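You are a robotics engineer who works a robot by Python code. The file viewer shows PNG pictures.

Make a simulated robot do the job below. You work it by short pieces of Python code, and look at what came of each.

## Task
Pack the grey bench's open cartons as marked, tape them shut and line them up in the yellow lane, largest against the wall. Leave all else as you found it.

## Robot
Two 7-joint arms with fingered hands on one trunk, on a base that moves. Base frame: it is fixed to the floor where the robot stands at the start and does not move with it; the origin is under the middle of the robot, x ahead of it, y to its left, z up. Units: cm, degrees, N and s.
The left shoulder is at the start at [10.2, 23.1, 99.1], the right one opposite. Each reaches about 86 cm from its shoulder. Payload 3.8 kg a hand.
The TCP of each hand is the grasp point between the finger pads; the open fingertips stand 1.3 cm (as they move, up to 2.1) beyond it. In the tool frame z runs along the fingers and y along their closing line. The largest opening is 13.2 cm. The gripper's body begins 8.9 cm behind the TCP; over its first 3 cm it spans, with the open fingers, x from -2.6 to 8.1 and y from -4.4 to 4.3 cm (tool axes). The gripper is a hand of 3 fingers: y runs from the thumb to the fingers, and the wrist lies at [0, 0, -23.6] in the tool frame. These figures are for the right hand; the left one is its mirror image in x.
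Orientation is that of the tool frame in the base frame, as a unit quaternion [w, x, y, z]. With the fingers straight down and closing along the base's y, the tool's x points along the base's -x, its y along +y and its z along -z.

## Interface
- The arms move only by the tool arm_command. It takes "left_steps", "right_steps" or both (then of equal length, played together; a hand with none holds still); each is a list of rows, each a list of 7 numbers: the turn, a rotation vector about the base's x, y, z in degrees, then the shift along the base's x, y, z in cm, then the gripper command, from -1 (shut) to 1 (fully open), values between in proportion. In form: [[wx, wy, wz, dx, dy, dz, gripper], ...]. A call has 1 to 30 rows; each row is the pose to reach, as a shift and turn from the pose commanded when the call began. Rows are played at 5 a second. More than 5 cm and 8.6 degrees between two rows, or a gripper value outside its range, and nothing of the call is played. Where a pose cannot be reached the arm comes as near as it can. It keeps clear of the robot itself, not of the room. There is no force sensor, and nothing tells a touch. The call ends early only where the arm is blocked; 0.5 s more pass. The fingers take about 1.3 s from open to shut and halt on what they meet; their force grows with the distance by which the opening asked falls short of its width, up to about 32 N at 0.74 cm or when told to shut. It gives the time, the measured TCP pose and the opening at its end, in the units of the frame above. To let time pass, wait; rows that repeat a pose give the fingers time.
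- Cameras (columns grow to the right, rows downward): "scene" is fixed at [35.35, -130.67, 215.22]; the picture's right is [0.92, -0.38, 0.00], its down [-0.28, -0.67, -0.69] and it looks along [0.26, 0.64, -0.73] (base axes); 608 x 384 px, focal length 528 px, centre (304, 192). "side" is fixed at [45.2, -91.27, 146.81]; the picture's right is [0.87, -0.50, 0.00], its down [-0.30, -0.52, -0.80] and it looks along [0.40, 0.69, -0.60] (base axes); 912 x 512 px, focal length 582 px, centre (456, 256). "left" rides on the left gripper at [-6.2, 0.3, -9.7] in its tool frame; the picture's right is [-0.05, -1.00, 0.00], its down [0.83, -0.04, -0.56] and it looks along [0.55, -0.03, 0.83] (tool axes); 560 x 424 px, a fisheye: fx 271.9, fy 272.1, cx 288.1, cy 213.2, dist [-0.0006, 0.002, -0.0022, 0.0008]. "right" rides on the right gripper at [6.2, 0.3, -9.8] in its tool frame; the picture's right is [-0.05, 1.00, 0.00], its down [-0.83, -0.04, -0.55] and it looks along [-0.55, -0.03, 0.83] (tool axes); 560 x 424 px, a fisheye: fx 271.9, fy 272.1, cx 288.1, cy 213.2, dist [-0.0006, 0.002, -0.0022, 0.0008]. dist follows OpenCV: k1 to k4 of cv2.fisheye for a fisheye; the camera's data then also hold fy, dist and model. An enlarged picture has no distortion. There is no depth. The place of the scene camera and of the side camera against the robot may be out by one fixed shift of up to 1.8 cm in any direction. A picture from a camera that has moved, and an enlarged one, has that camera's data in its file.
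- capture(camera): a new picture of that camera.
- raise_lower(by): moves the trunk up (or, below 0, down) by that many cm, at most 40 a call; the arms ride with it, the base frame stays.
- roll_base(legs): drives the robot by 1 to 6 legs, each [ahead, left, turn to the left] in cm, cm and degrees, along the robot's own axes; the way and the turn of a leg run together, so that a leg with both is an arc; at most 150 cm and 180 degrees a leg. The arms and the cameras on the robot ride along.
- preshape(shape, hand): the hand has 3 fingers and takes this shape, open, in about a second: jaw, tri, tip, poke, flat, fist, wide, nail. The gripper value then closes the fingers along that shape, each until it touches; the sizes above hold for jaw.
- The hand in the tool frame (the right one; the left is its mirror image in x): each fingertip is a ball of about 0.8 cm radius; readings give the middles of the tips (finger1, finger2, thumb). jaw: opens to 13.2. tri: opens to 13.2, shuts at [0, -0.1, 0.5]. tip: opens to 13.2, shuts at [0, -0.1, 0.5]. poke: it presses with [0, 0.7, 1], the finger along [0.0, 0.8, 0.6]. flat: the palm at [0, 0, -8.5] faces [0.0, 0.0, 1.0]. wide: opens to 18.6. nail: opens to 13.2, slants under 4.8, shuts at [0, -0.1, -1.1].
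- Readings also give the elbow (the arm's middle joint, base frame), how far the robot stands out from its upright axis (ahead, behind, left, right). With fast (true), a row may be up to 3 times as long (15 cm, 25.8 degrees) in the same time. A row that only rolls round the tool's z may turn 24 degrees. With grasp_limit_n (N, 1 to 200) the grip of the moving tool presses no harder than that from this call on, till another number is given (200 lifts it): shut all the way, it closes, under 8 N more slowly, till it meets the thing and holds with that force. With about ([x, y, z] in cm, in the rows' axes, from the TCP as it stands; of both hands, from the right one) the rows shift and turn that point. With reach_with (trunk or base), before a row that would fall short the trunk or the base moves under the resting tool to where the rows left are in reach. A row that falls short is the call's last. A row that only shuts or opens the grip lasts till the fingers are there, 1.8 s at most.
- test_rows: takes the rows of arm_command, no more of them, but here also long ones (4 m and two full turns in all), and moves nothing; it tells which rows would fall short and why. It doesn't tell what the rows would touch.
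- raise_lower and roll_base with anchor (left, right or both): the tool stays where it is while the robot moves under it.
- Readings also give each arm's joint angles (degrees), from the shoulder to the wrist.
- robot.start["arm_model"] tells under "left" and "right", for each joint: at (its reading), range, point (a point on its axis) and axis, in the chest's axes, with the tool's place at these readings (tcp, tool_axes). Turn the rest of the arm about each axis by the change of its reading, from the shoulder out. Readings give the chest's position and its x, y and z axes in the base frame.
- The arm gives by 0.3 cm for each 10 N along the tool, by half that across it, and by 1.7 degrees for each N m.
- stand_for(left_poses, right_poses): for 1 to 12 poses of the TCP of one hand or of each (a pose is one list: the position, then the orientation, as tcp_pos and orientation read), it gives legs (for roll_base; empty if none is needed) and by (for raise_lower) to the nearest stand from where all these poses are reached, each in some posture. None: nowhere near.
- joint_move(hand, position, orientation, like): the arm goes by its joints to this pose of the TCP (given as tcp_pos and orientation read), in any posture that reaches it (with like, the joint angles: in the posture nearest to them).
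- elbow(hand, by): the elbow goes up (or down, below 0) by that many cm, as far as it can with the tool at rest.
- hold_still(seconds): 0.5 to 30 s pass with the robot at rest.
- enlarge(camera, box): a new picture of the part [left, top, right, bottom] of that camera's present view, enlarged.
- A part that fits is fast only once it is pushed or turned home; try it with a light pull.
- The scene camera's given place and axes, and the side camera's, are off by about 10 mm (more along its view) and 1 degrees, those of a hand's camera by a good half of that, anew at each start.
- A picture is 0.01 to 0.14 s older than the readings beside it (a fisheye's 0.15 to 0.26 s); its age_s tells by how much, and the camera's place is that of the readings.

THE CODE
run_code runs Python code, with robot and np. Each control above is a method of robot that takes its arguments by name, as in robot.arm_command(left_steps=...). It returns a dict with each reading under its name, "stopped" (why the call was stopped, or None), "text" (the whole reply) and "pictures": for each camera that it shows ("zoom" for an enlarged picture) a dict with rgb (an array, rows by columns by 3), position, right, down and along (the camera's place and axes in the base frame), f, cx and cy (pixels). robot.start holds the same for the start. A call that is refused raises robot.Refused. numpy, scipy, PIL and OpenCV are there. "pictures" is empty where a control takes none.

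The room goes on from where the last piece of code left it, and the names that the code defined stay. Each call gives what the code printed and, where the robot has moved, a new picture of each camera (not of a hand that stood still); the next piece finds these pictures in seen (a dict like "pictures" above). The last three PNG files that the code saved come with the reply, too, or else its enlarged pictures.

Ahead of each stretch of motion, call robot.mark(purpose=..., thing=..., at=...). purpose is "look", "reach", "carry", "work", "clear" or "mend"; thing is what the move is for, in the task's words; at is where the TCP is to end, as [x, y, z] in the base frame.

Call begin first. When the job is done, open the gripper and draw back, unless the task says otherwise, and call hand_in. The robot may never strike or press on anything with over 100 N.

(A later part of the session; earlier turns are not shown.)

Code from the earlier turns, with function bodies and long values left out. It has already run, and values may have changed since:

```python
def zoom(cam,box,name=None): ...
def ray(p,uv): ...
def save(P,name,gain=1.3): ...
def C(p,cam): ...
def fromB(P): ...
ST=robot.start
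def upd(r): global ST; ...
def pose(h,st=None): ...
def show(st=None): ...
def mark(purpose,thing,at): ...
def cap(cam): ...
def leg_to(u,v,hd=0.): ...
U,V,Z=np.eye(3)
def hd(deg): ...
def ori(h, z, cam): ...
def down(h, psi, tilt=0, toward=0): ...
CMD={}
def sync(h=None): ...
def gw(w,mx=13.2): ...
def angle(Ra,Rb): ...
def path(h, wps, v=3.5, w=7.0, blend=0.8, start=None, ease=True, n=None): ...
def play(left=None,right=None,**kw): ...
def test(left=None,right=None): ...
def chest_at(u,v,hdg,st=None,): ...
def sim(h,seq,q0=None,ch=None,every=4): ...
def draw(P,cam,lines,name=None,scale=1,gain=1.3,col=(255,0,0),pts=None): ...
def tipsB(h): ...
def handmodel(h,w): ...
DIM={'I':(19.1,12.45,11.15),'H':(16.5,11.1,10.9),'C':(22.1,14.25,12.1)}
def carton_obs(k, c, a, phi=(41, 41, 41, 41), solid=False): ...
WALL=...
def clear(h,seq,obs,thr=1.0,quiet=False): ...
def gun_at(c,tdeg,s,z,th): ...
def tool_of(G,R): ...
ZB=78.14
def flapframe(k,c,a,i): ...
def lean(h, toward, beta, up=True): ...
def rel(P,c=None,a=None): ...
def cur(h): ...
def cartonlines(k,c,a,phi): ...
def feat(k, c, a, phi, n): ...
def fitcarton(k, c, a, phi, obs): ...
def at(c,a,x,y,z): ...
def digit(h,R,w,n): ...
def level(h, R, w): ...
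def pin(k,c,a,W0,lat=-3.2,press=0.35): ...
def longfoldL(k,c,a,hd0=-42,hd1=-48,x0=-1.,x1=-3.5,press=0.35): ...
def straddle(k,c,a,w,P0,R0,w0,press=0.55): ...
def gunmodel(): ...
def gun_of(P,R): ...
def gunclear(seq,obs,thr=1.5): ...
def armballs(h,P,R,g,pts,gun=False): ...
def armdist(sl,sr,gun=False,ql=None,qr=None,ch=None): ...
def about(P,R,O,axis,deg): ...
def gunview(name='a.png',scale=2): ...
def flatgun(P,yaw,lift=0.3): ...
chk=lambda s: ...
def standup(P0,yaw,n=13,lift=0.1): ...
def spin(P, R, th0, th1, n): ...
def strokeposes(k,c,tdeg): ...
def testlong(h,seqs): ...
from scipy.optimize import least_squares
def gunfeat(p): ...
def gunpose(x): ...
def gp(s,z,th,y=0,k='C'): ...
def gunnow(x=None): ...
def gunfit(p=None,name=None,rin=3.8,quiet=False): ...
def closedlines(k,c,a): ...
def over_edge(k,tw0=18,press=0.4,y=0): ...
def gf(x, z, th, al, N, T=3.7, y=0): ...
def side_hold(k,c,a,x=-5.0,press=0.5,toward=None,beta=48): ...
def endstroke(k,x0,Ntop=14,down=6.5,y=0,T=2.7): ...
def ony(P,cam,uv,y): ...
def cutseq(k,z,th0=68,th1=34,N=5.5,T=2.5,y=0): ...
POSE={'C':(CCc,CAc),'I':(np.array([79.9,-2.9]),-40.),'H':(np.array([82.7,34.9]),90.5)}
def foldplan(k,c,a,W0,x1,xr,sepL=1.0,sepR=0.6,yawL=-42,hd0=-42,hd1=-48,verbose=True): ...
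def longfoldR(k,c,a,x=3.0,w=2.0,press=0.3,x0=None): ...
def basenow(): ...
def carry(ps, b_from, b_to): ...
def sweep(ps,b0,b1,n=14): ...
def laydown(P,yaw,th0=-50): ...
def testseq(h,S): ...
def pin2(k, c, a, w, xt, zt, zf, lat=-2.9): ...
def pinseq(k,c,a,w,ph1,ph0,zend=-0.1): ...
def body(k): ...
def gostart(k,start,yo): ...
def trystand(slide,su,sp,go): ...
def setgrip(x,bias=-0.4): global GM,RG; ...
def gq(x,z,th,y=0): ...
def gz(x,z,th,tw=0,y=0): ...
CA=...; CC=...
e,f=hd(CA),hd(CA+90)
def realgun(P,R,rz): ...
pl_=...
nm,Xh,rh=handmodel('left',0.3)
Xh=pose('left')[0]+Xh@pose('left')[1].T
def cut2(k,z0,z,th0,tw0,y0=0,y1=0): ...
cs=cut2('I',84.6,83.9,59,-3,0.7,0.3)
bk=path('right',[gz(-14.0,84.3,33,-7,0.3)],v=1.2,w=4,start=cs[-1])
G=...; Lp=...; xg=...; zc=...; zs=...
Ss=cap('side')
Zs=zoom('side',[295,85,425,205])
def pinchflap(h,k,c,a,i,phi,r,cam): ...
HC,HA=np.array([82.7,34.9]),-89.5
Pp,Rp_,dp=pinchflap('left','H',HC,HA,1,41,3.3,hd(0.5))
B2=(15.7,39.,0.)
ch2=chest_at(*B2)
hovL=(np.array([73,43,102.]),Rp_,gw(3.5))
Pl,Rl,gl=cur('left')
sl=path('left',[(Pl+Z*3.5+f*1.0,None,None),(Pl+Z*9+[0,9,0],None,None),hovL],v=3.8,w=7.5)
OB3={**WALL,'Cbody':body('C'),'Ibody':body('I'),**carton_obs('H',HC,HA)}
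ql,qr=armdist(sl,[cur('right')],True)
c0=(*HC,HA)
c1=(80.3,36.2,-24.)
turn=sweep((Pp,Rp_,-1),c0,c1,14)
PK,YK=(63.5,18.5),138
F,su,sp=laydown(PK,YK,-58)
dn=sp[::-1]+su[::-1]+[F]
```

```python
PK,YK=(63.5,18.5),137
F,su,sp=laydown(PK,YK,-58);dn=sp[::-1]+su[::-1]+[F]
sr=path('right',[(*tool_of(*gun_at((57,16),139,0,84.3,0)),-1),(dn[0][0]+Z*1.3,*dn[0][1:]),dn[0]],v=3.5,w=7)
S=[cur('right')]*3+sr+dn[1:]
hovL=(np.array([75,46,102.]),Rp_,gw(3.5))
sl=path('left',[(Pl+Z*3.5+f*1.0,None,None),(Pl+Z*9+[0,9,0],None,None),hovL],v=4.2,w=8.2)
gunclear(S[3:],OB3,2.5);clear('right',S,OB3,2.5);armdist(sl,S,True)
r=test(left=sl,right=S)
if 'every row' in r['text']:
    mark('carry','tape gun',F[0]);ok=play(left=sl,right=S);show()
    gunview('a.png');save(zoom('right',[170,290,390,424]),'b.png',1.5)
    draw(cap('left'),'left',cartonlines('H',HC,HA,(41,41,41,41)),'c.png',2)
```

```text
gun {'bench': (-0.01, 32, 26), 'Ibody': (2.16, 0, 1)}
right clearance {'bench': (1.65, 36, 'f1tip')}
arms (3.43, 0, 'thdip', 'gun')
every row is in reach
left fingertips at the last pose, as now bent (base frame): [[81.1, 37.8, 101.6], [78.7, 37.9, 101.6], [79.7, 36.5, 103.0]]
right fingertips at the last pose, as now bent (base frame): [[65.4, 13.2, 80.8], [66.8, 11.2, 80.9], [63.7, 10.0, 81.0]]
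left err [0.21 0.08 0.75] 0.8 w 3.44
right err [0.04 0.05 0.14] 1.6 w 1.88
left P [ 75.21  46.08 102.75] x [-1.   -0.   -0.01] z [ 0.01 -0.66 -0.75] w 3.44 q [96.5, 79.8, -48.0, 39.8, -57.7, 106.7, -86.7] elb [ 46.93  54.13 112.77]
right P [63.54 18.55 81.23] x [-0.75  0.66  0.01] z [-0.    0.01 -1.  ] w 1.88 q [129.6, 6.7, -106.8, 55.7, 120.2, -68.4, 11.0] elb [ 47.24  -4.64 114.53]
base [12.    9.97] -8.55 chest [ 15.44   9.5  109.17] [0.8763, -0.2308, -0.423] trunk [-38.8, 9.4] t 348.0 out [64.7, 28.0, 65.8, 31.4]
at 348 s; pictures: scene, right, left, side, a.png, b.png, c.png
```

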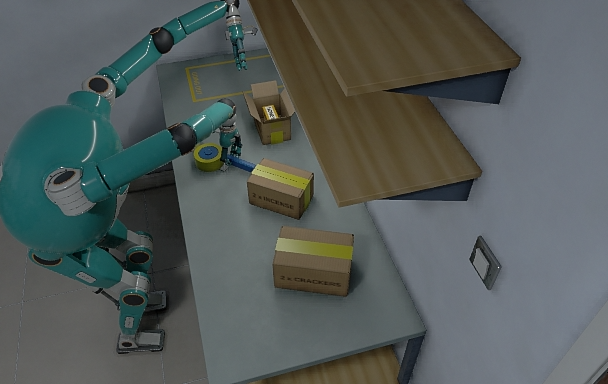

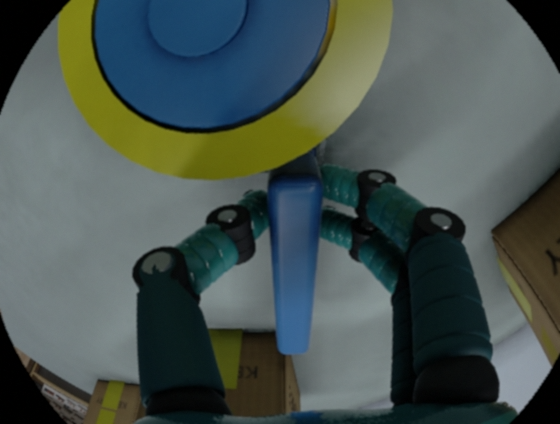

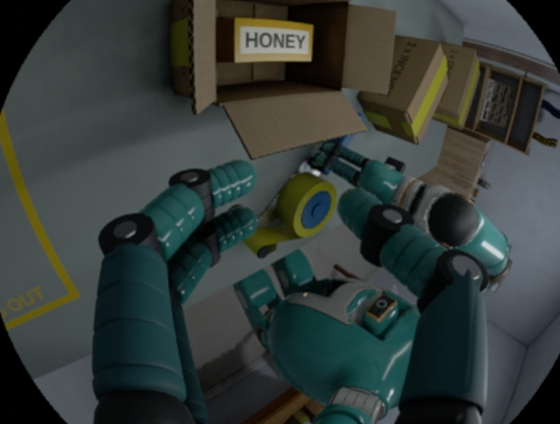

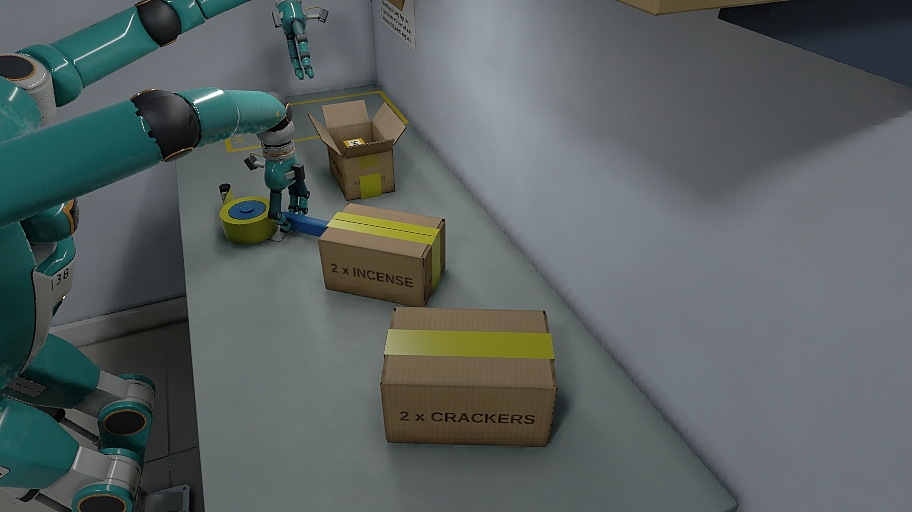

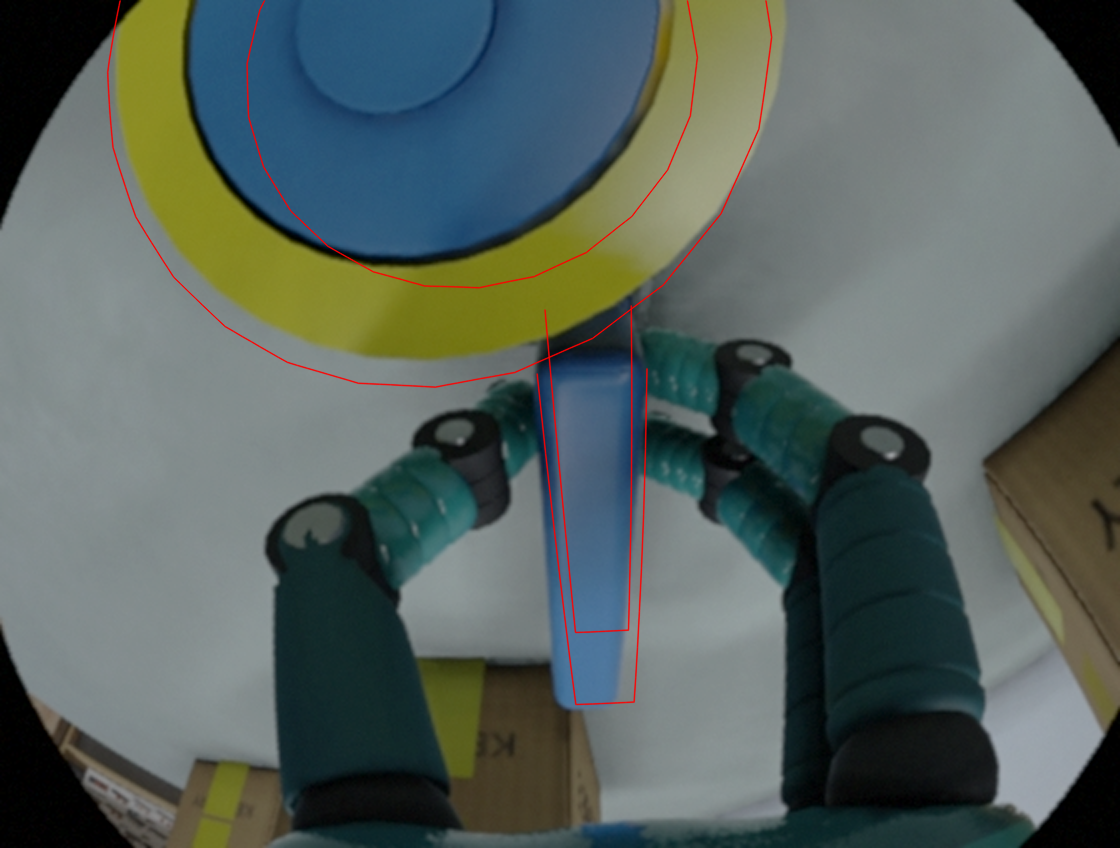

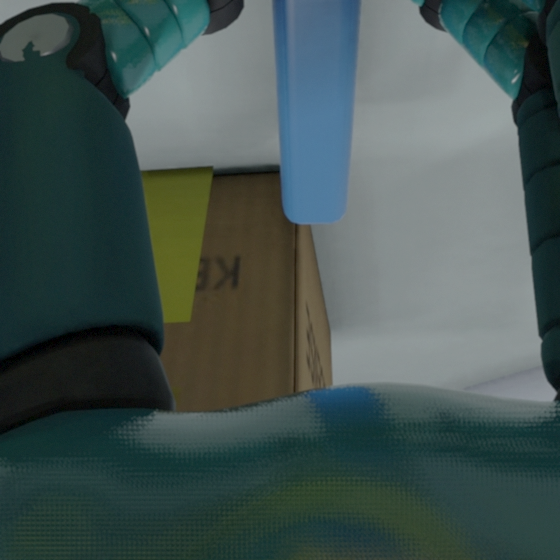

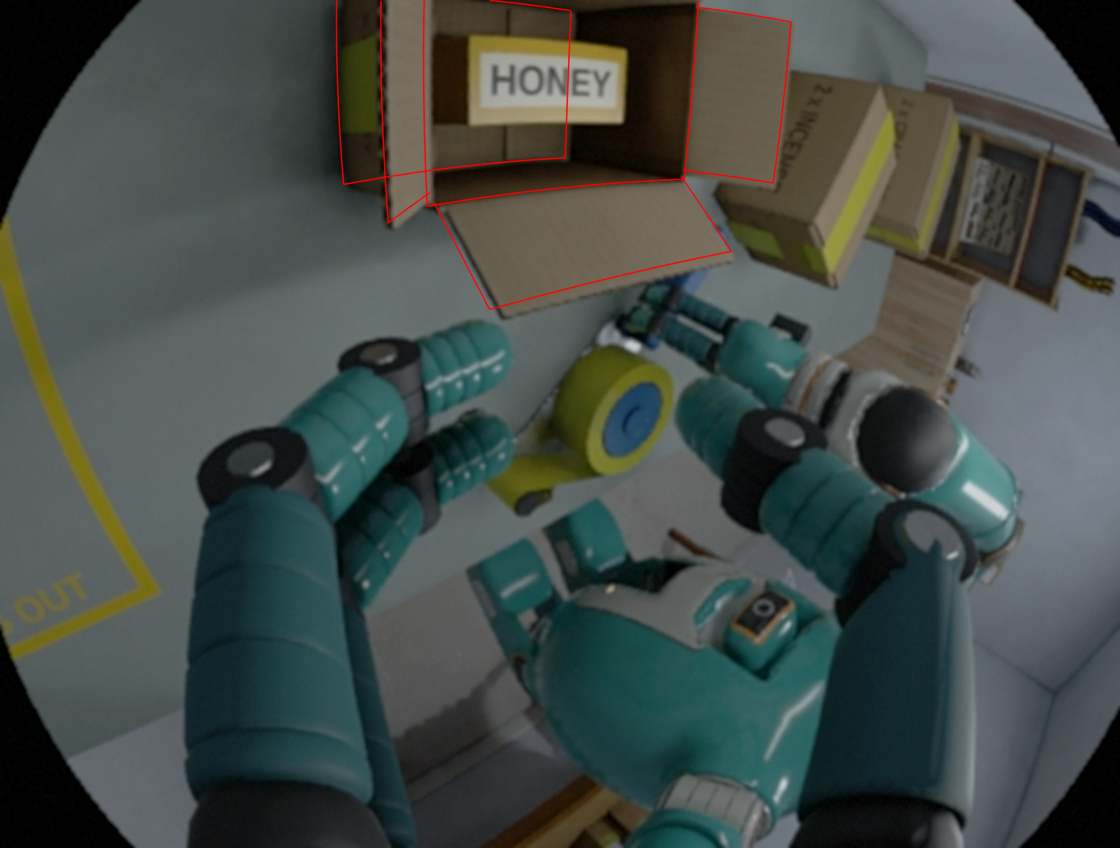

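```python
sync()
z=zoom('left',[350,70,450,160]);save(z,'a.png',1.9)
def wallgrid(k,c,a,sx):
    L,W,H=DIM[k];return [[at(c,a,sx*L/2,y,ZB+H-d) for y in (-3.4,-2.6)] for d in range(0,8)]+[[at(c,a,sx*L/2,y,ZB+H-d) for y in (2.6,3.4)] for d in range(0,8)]
draw(z,'left',wallgrid('I',*POSE['I'],-1),'b.png',1.5,gain=1.9);
```

```text
at 348 s; pictures: a.png, b.png
```

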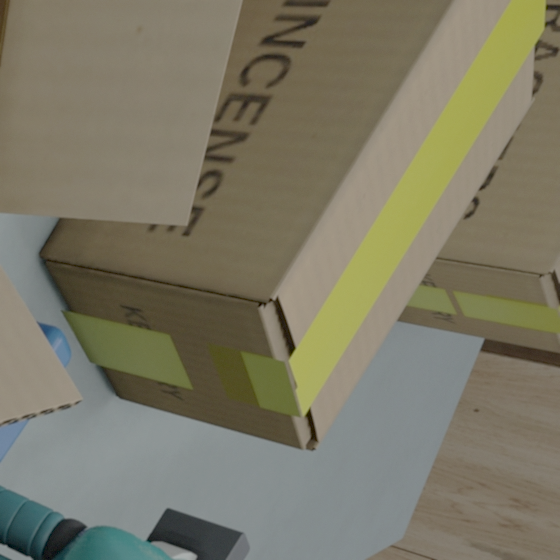

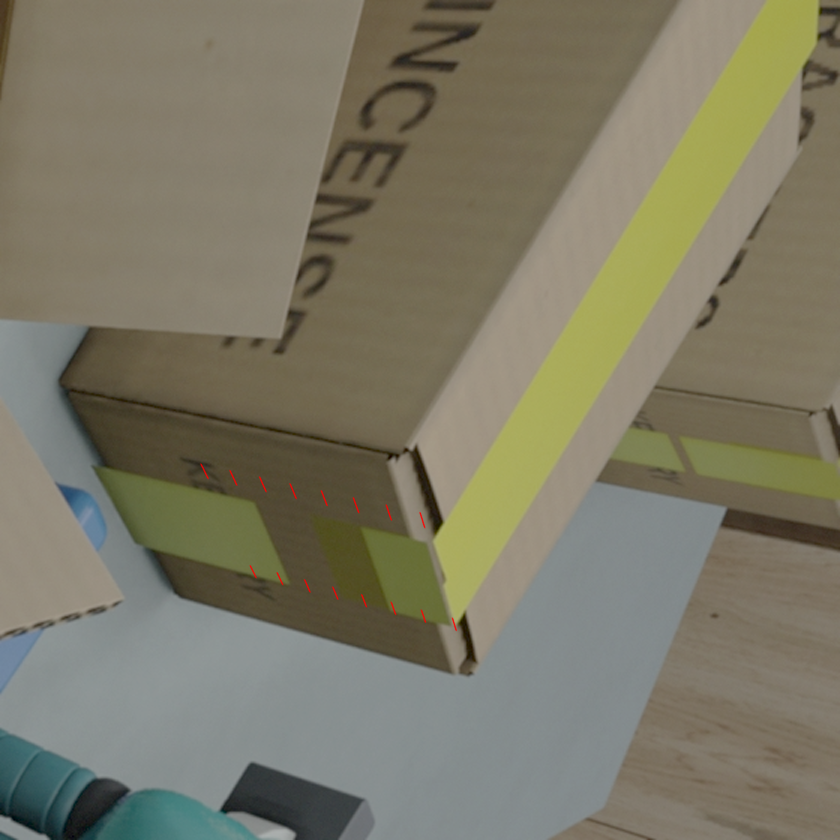

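```python
GRASP2=pose('right');Rpic2=cap('right')
P,R,g=cur('right')
Rw=lean('right',66,52);wait=(np.array([79,24,100.5]),Rw,gw(7.2))
sr=[(P,R,gw(4.6))]*2
sr+=path('right',[(P+Z*5,R,None),(P+Z*17+[3,0,0],down('right',112,12,70),None),wait],v=3.6,w=7.5,start=sr[-1])
clear('right',sr,OB3,2.5);armdist([cur('left')],sr)
if testseq('right',sr):
    mark('clear','tape gun',wait[0]);ok=play(right=sr)
    if ok:
        mark('reach','honey carton',Pp)
        upd(robot.roll_base(legs=[leg_to(*B2)],anchor='both'));sync();show()
        ln=cartonlines('H',HC,HA,(41,41,41,41));Lp=cap('left');Rp=cap('right')
        draw(Lp,'left',ln,'a.png',2);draw(Rp,'right',ln,'b.png',2)
```

```text
right clearance {'bench': (1.79, 1, 'f2tip')}
arms (16.53, 16, 'thtip', 'thtip')
    every row is in reach
right err [-0.11 -0.16  0.13] 0.5 w 6.98
left P [ 75.28  45.76 102.55] x [-1. -0. -0.] z [ 0.   -0.66 -0.75] w 3.44 q [105.4, 57.7, -52.8, 76.6, -63.2, 79.1, -45.4] elb [ 52.34  78.23 111.22]
right P [ 79.01  23.58 100.48] x [0.26 0.56 0.79] z [ 0.32  0.72 -0.62] w 6.98 q [117.8, 78.3, -89.6, 87.9, 141.8, -44.3, 40.2] elb [ 45.08  -7.49 117.49]
base [15.54 39.12] -0.25 chest [ 19.3   39.03 108.7 ] [0.8974, -0.1025, -0.4291] trunk [-38.7, 9.4] t 359.8 out [69.6, 28.0, 46.8, 54.0]
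at 360 s; pictures: scene, right, left, side, a.png, b.png
```

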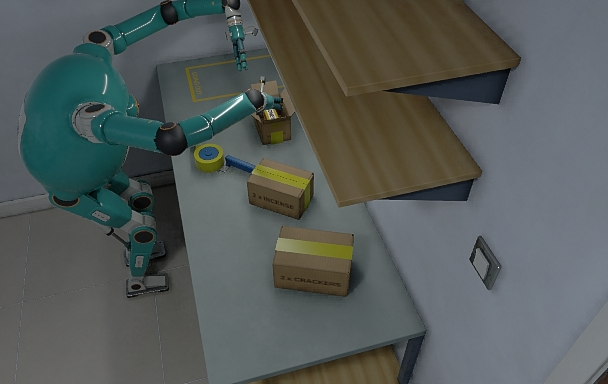

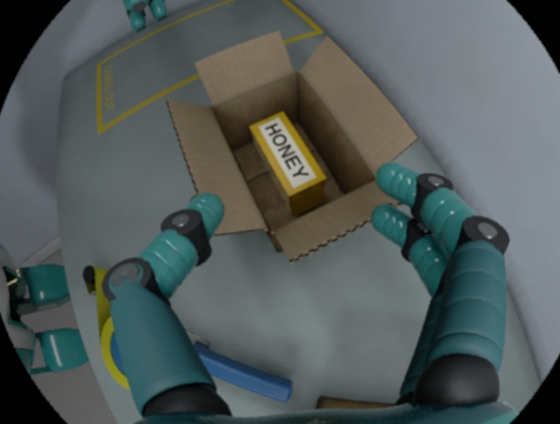

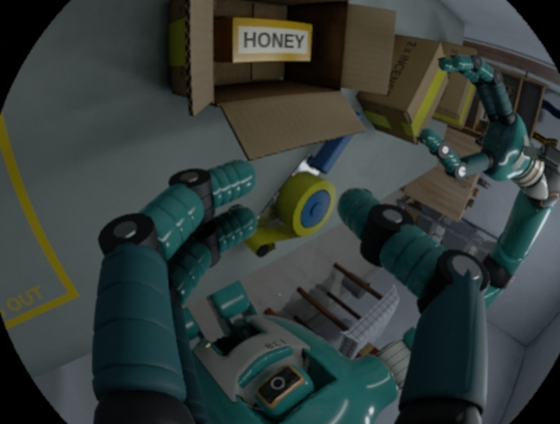

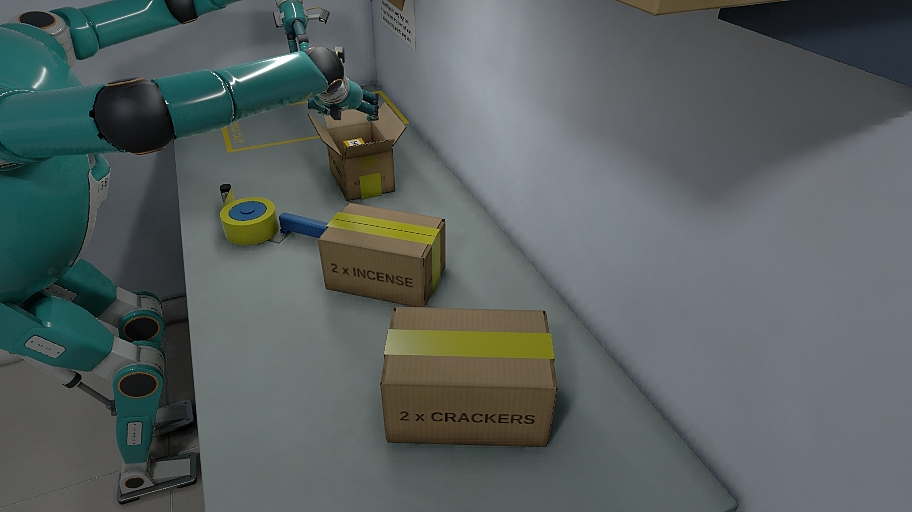

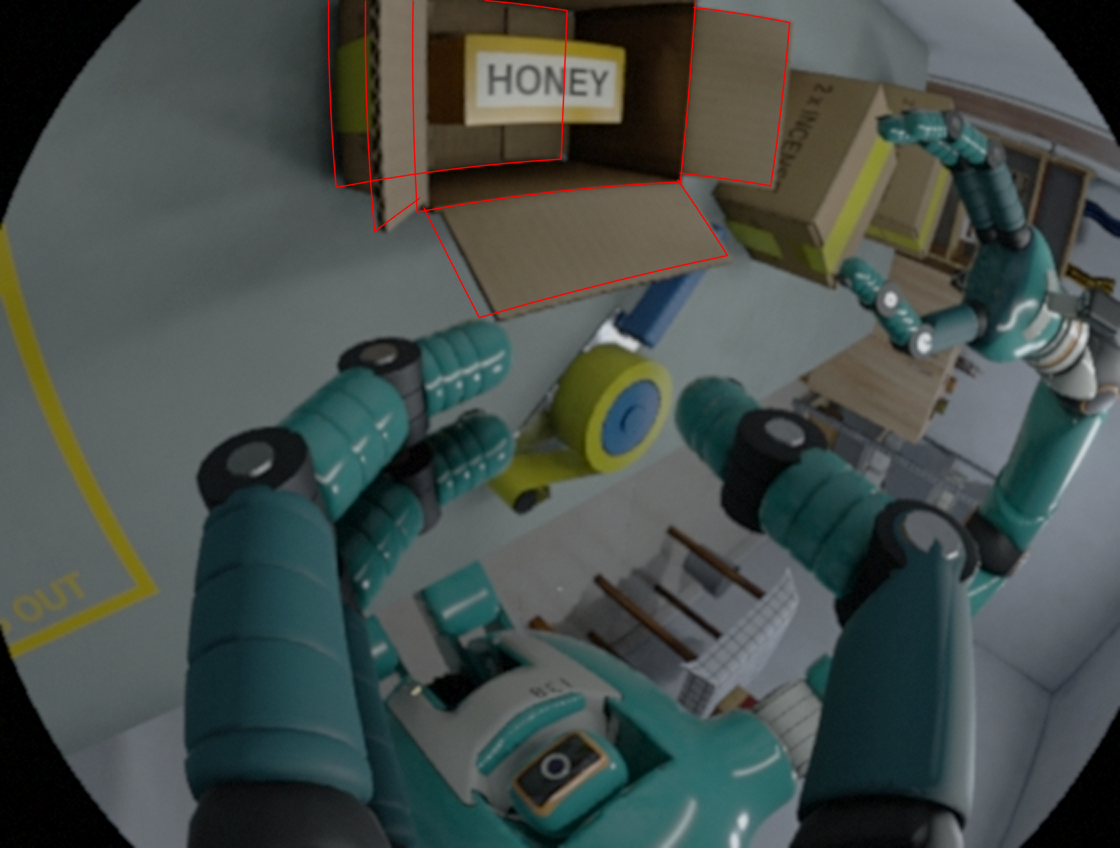

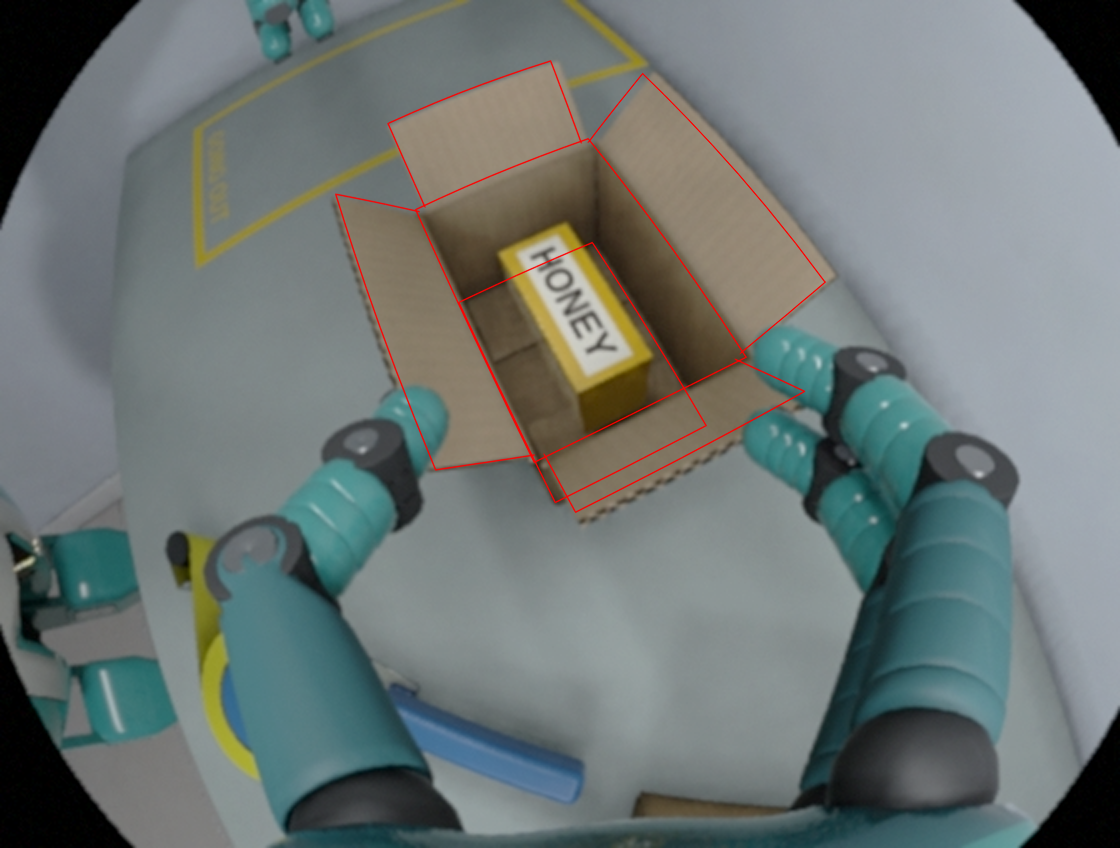

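```python
HC,HA,PH=fitcarton('H',HC,HA,(41,41,41,41),[(Rp,'right',{'f1-':(194,62),'f1+':(279,31),'f2-':(326,36),'f2+':(417,138),'f3-':(166,100),'f0-':(290,261),'t-+':(298,71),'t--':(210,106)}),(Lp,'left',{'f1-':(192,116),'f3-':(250,160),'f3+':(366,131),'t+-':(341,91),'f0-':(389,95),'f0+':(396,11),'t--':(214,105)})])
Pp,Rp_,dp=pinchflap('left','H',HC,HA,1,PH[1],3.3,hd(HA+90))
c0=(*HC,HA);c1=(80.6,36.4,-23.)
sl=path('left',[(Pp+dp*7,Rp_,None),(Pp+dp*3,None,None),(Pp,None,None)],v=2.5,blend=0.6)
sl+=[(Pp,Rp_,-1)]*2
turn=path('left',sweep((Pp,Rp_,-1),c0,c1,9)[1:],v=1.5,w=3.8,start=sl[-1])
OB={**WALL,**carton_obs('H',HC,HA,PH)};clear('left',sl[:-2],OB,1.5);print(len(sl),len(turn));armdist(sl+turn,[cur('right')])
if testseq('left',sl+turn):
    mark('reach','honey carton',Pp);ok=play(left=sl,grasp_limit_n=200);print(ST['left_width'])
    if ok and ST['left_width']<0.6:
        mark('carry','honey carton',turn[-1][0]);ok=play(left=turn)
    ln=cartonlines('H',c1[:2],c1[2],PH);Lp=cap('left');Rp=cap('right');Zs=zoom('side',[280,85,440,215])
    draw(Lp,'left',ln,'a.png',2);draw(Rp,'right',ln,'b.png',2);draw(Zs,'side',ln,'c.png',1)
```

```text
fit [ 82.72  34.48 -89.67  39.93  40.68  41.55  43.08] rms 0.17
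left clearance {}
11 20
arms (13.47, 30, 'thpip', 'thtip')
    every row is in reach
left err [ 0.   -0.    0.05] 0.1 w 0.07
0.07
left err [0.03 0.02 0.22] 0.3 w 0.0
at 369 s; pictures: scene, left, side, a.png, b.png, c.png
```

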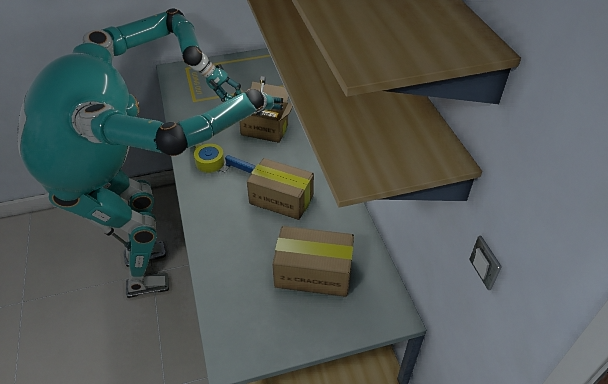

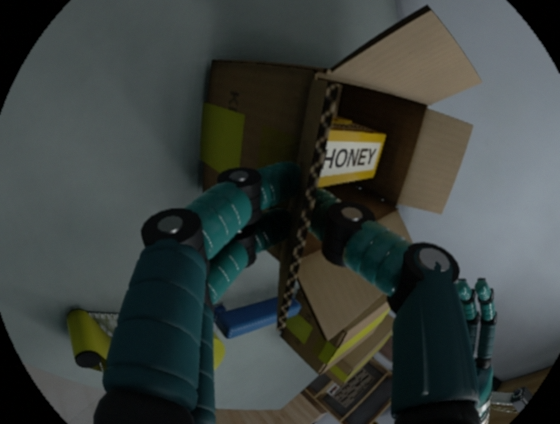

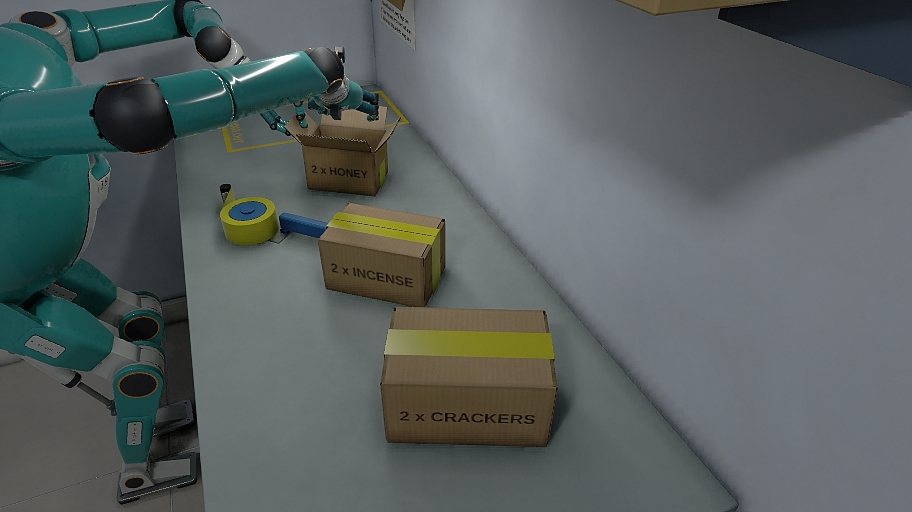

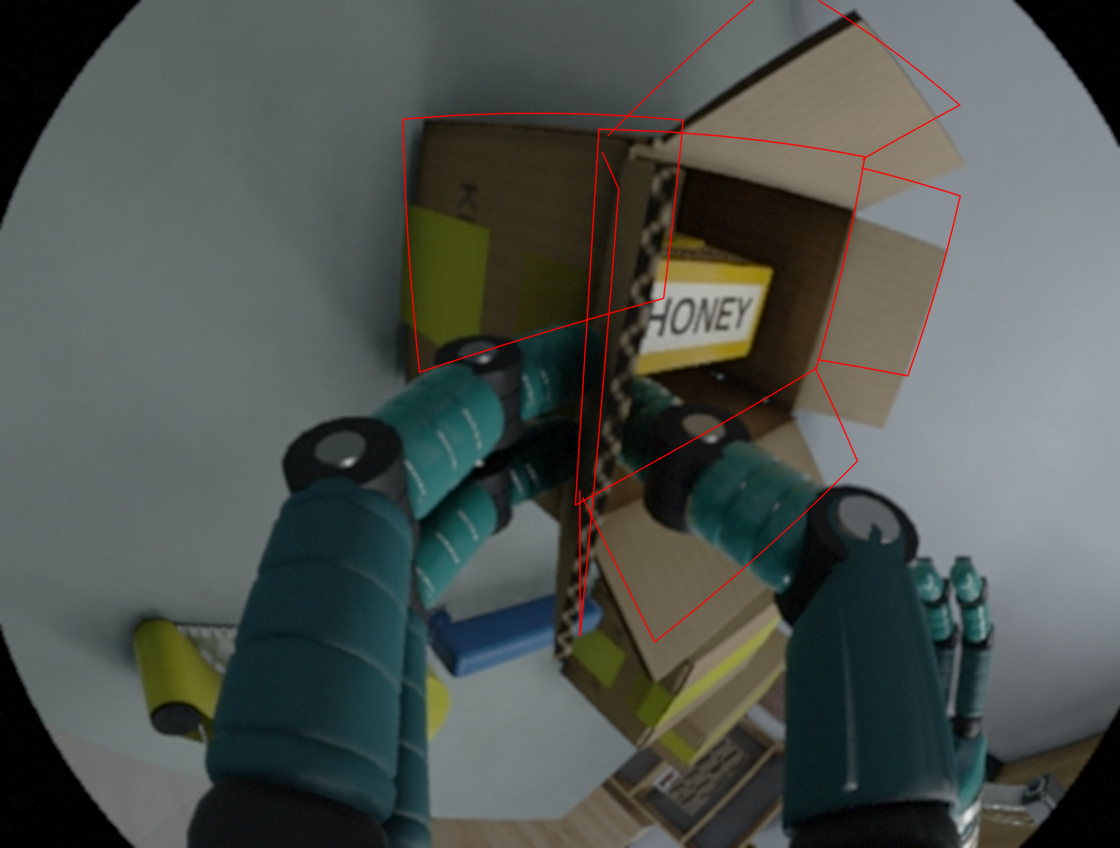

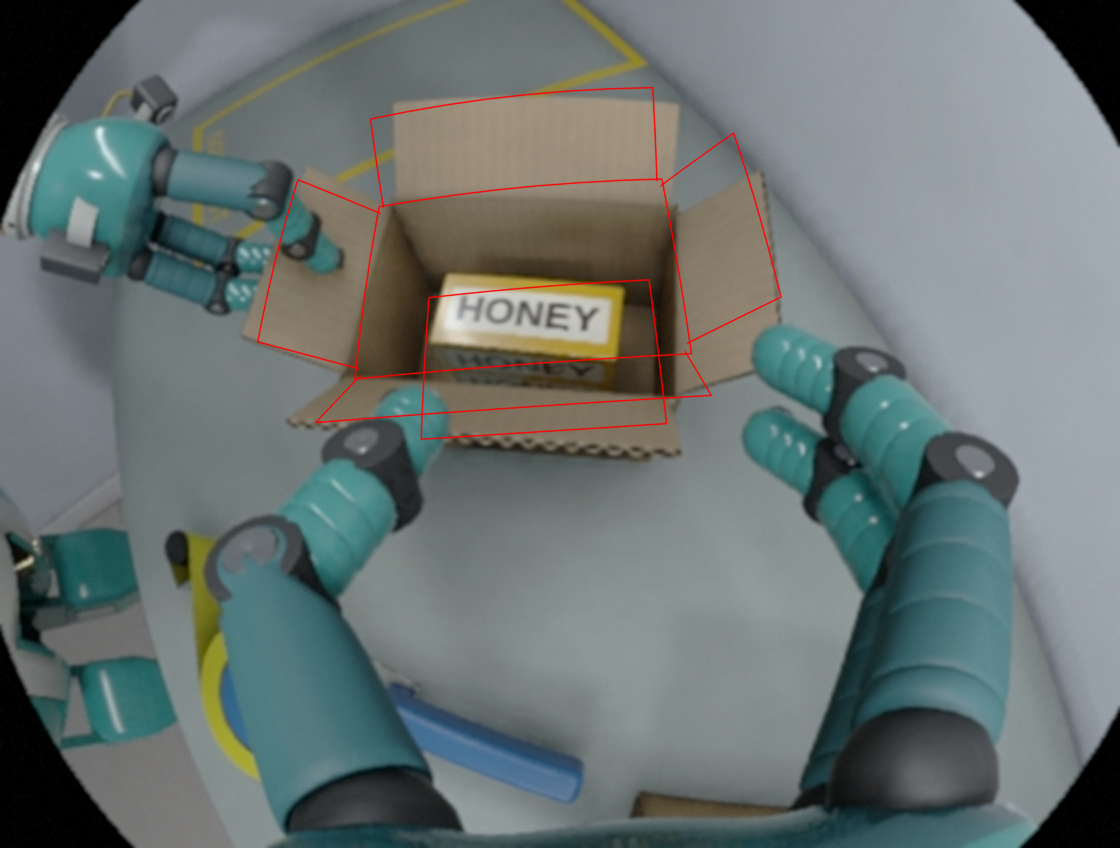

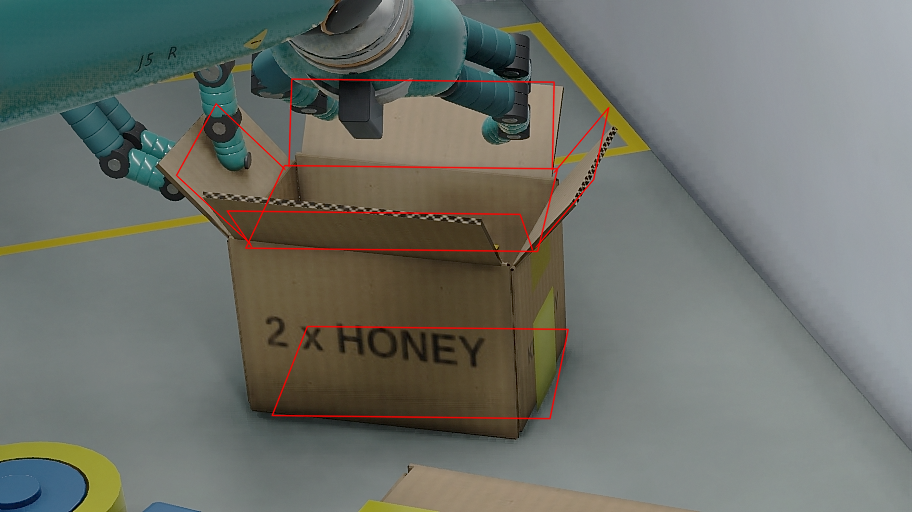

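```python
base_=(Pp,Rp_,-1)
t1=carry(base_,c0,(80.6,36.9,-16.));t2=carry(base_,c0,(80.6,36.6,-21.))
S=path('left',[t1],v=1.2,w=3);S+=path('left',[t2],v=1.0,w=3,start=S[-1])
dd=-t2[1][:,2]
S+=[(t2[0],t2[1],gw(3.2))]*2
S+=path('left',[(t2[0]+dd*5.5,None,None)],v=2.2,start=S[-1])
if testseq('left',S):
    mark('carry','honey carton',t2[0]);ok=play(left=S)
    ln=cartonlines('H',(80,35.6),-26,PH);Lp=cap('left');Rp=cap('right');Zs=zoom('side',[280,85,440,215])
    draw(Lp,'left',ln,'a.png',2);draw(Rp,'right',ln,'b.png',2);draw(Zs,'side',ln,'c.png',1)
```

```text
every row is in reach
left err [ 0.1  -0.07  0.13] 0.3 w 3.2
at 373 s; pictures: scene, left, side, a.png, b.png, c.png
```

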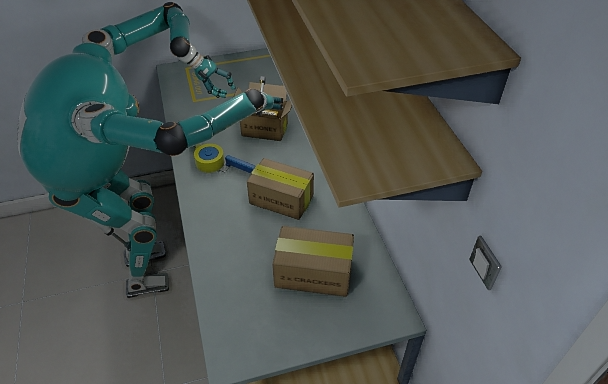

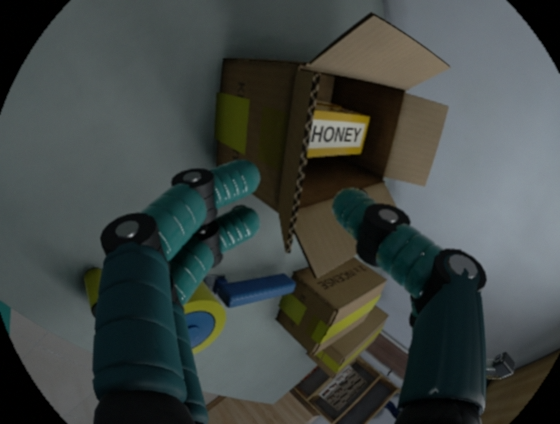

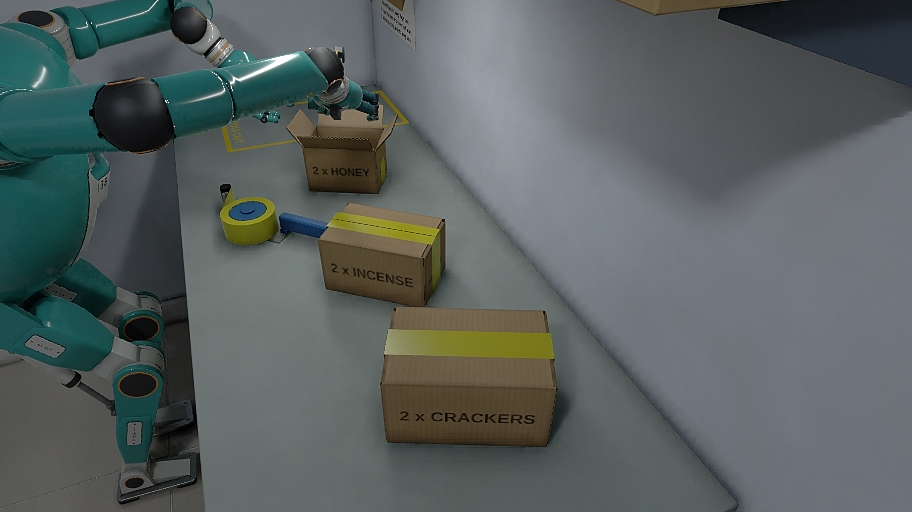

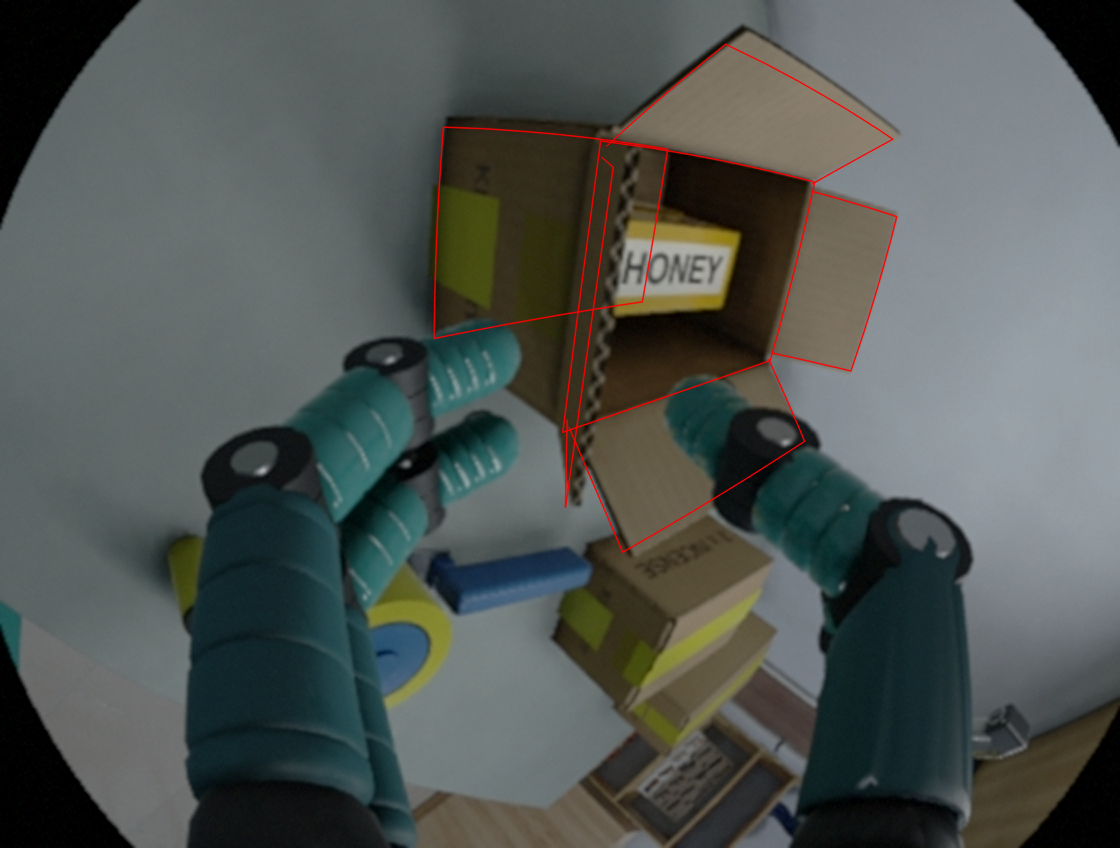

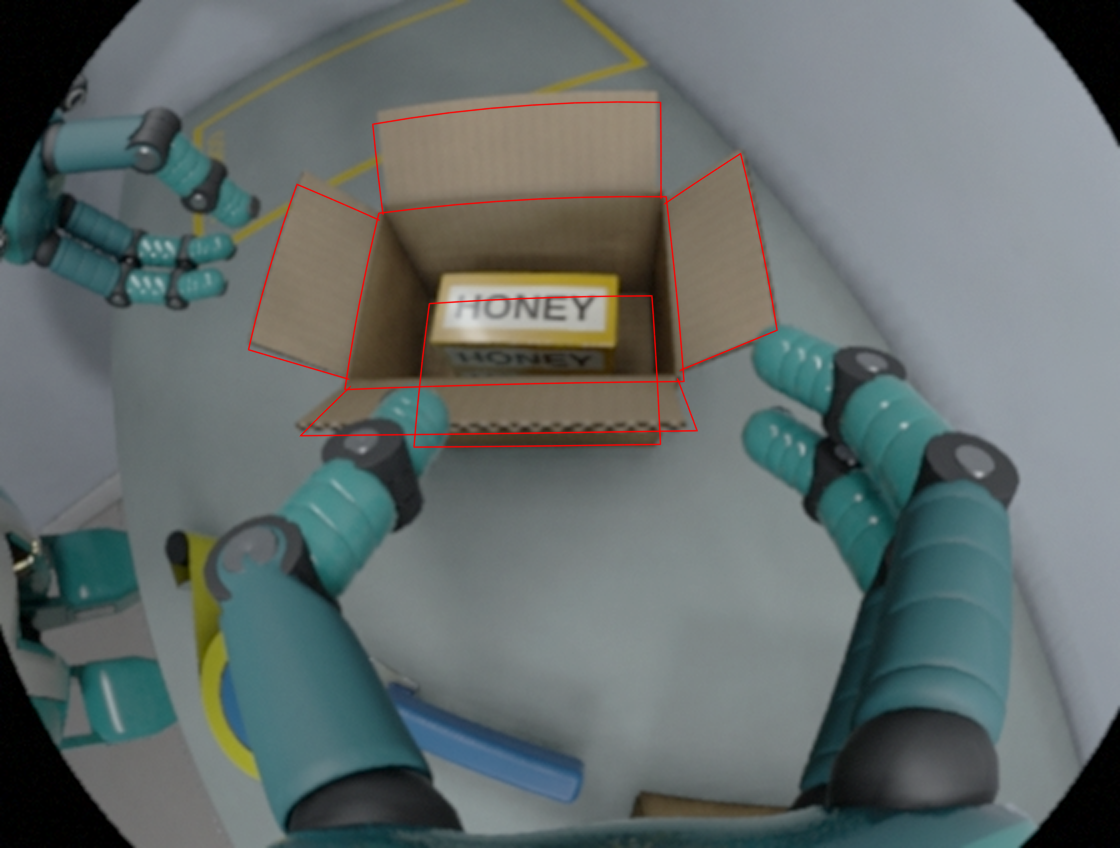

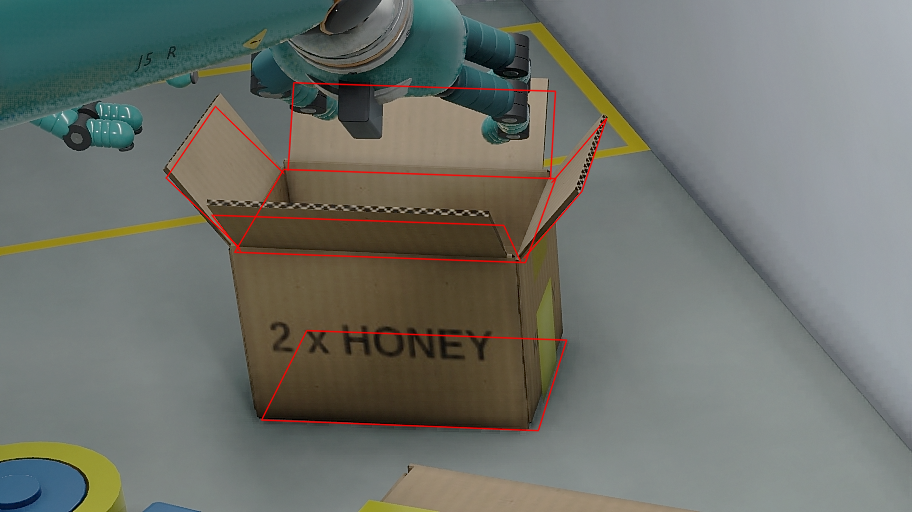

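```python
obsH=[(Rp,'right',{'f1+':(152,86),'f1-':(124,172),'f0+':(370,75),'f0-':(388,164),'t++':(333,99),'t-+':(190,104),'t--':(173,189),'t+-':(340,188),'f2-':(189,56),'f2+':(328,45),'f3-':(149,212),'f3+':(343,212)}),(Lp,'left',{'b-+':(223,59),'t++':(406,91),'f0+':(448,106),'f0-':(425,186),'f2+':(450,66),'f2-':(372,13),'f3-':(315,277),'f1-':(289,252),'t-+':(300,66)}),(Zs,'side',{'b--':(257,416),'b+-':(529,428),'t+-':(518,259),'t--':(231,247)})]
CC,CA,PH=fitcarton('H',(80,35.6),-26,(41,41,41,41),obsH)
def fitdims(k,c,a,phi,obs):
    keep=DIM[k]
    def f_(x):
        DIM[k]=tuple(x[7:10]);r=[]
        for P,cam,d in obs:
            cc=C(P,cam)
            for n,uv in d.items():
                X=feat(k,x[:2],x[2],x[3:7],n)+(Z*x[10] if n[:2] in('f2','f3') else 0);o,dd=ray(cc,uv);r+=list(np.cross(fromB(X)-o,dd)*(1 if cam in('left','right') else 0.5))
        return r
    s=least_squares(f_,np.r_[c,a,phi,keep,0],loss='soft_l1',f_scale=0.3);DIM[k]=keep;print(np.round(s.x,2),np.sqrt(np.mean(s.fun**2)));return s.x
xx=fitdims('H',CC,CA,PH,obsH)
e,f=hd(CA),hd(CA+90);POSE['H']=(CC,CA)
FH=foldplan('H',CC,CA,7.2,-1.0,4.4,sepL=0.5,sepR=0.5)
```

```text
fit [ 80.07  35.89 -26.92  39.97  36.13  41.91  41.9 ] rms 0.15
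[ 80.04  35.85 -26.78  41.33  37.06  44.62  43.25  16.23  11.19  10.94   0.46] 0.09103449255143325
41 [ 8.  -1.4 91.9] 41 [-14.5  -1.4  91.5]
30 [ 7.3 -1.6 92.8] 30 [-13.7  -1.5  92. ]
18 [ 6.3 -1.5 93.6] 18 [-12.7  -1.4  92.5]
6 [ 5.2 -1.1 94. ] 6 [-11.6  -1.3  92.9]
-6 [ 4.2 -0.6 94.3] -8 [-10.   -0.8  93.6]
-18 [ 3.4 -0.3 94.3] -22 [-8.4 -0.5 93.9]
-28 [ 2.7 -0.7 94.2] -38 [-7.1 -0.2 93.5]
-38 [ 2.  -1.1 94. ] -54 [-6.3  0.6 92.9]
-48 [ 1.3 -1.4 93.6] -68 [-5.9  1.1 92.3]
-60 [ 0.7 -1.7 93. ] -80 [-5.6  1.5 91.7]
-72 [ 0.2 -2.  92.3] -90 [-5.4  1.8 91.2]
-84 [-0.2 -2.3 91.5] -95 [-5.4  2.  90.9]
-92 [-0.4 -2.5 90.9] -95 [-5.4  2.  90.9]
right clearance {'Hflap0': (-0.0, 12, 'f2tip'), 'Hflap1': (0.79, 12, 'thtip')}
left clearance {'Hflap1': (-0.0, 8, 'f2tip'), 'Hwall2': (0.82, 12, 'f2dist'), 'Hflap2': (-0.22, 11, 'f2pip')}
hands (0.93, 8, 'f1tip', 'thtip') pin (2.39, 0, 'thtip', 'thtip') [ 0.   -2.25 90.16]
left clearance {'Hflap1': (0.82, 12, 'thtip'), 'Hwall2': (0.69, 12, 'f2dist'), 'Hflap2': (-0.25, 12, 'f2tip')}
right clearance {'Hflap2': (-0.12, 9, 'f1tip')}
hands (2.36, 12, 'thdip', 'thtip') [[3.5, 11.6, 92.2], [3.6, 8.6, 93.3], [1.8, 4.6, 93.5], [-0.6, 2.5, 92.1], [-1.4, 2.3, 90.9]]
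right clearance {'Hwall0': (0.59, 12, 'f2dist'), 'Hflap3': (-0.3, 12, 'f2tip')}
hands (3.1, 10, 'f1tip', 'thtip') [[4.4, -10.5, 91.4], [4.4, -8.0, 92.8], [4.4, -4.3, 93.5], [4.4, -2.5, 92.1], [4.4, -2.3, 90.8]]
straddle (3.01, 8, 'f1tip', 'thdist') [array([-0.2,  1.8, 91.5]), array([-1. ,  3.3, 89.8]), array([-6.1, -1.3, 89.8])]
at 373 s; pictures: none, as the robot has not moved
```

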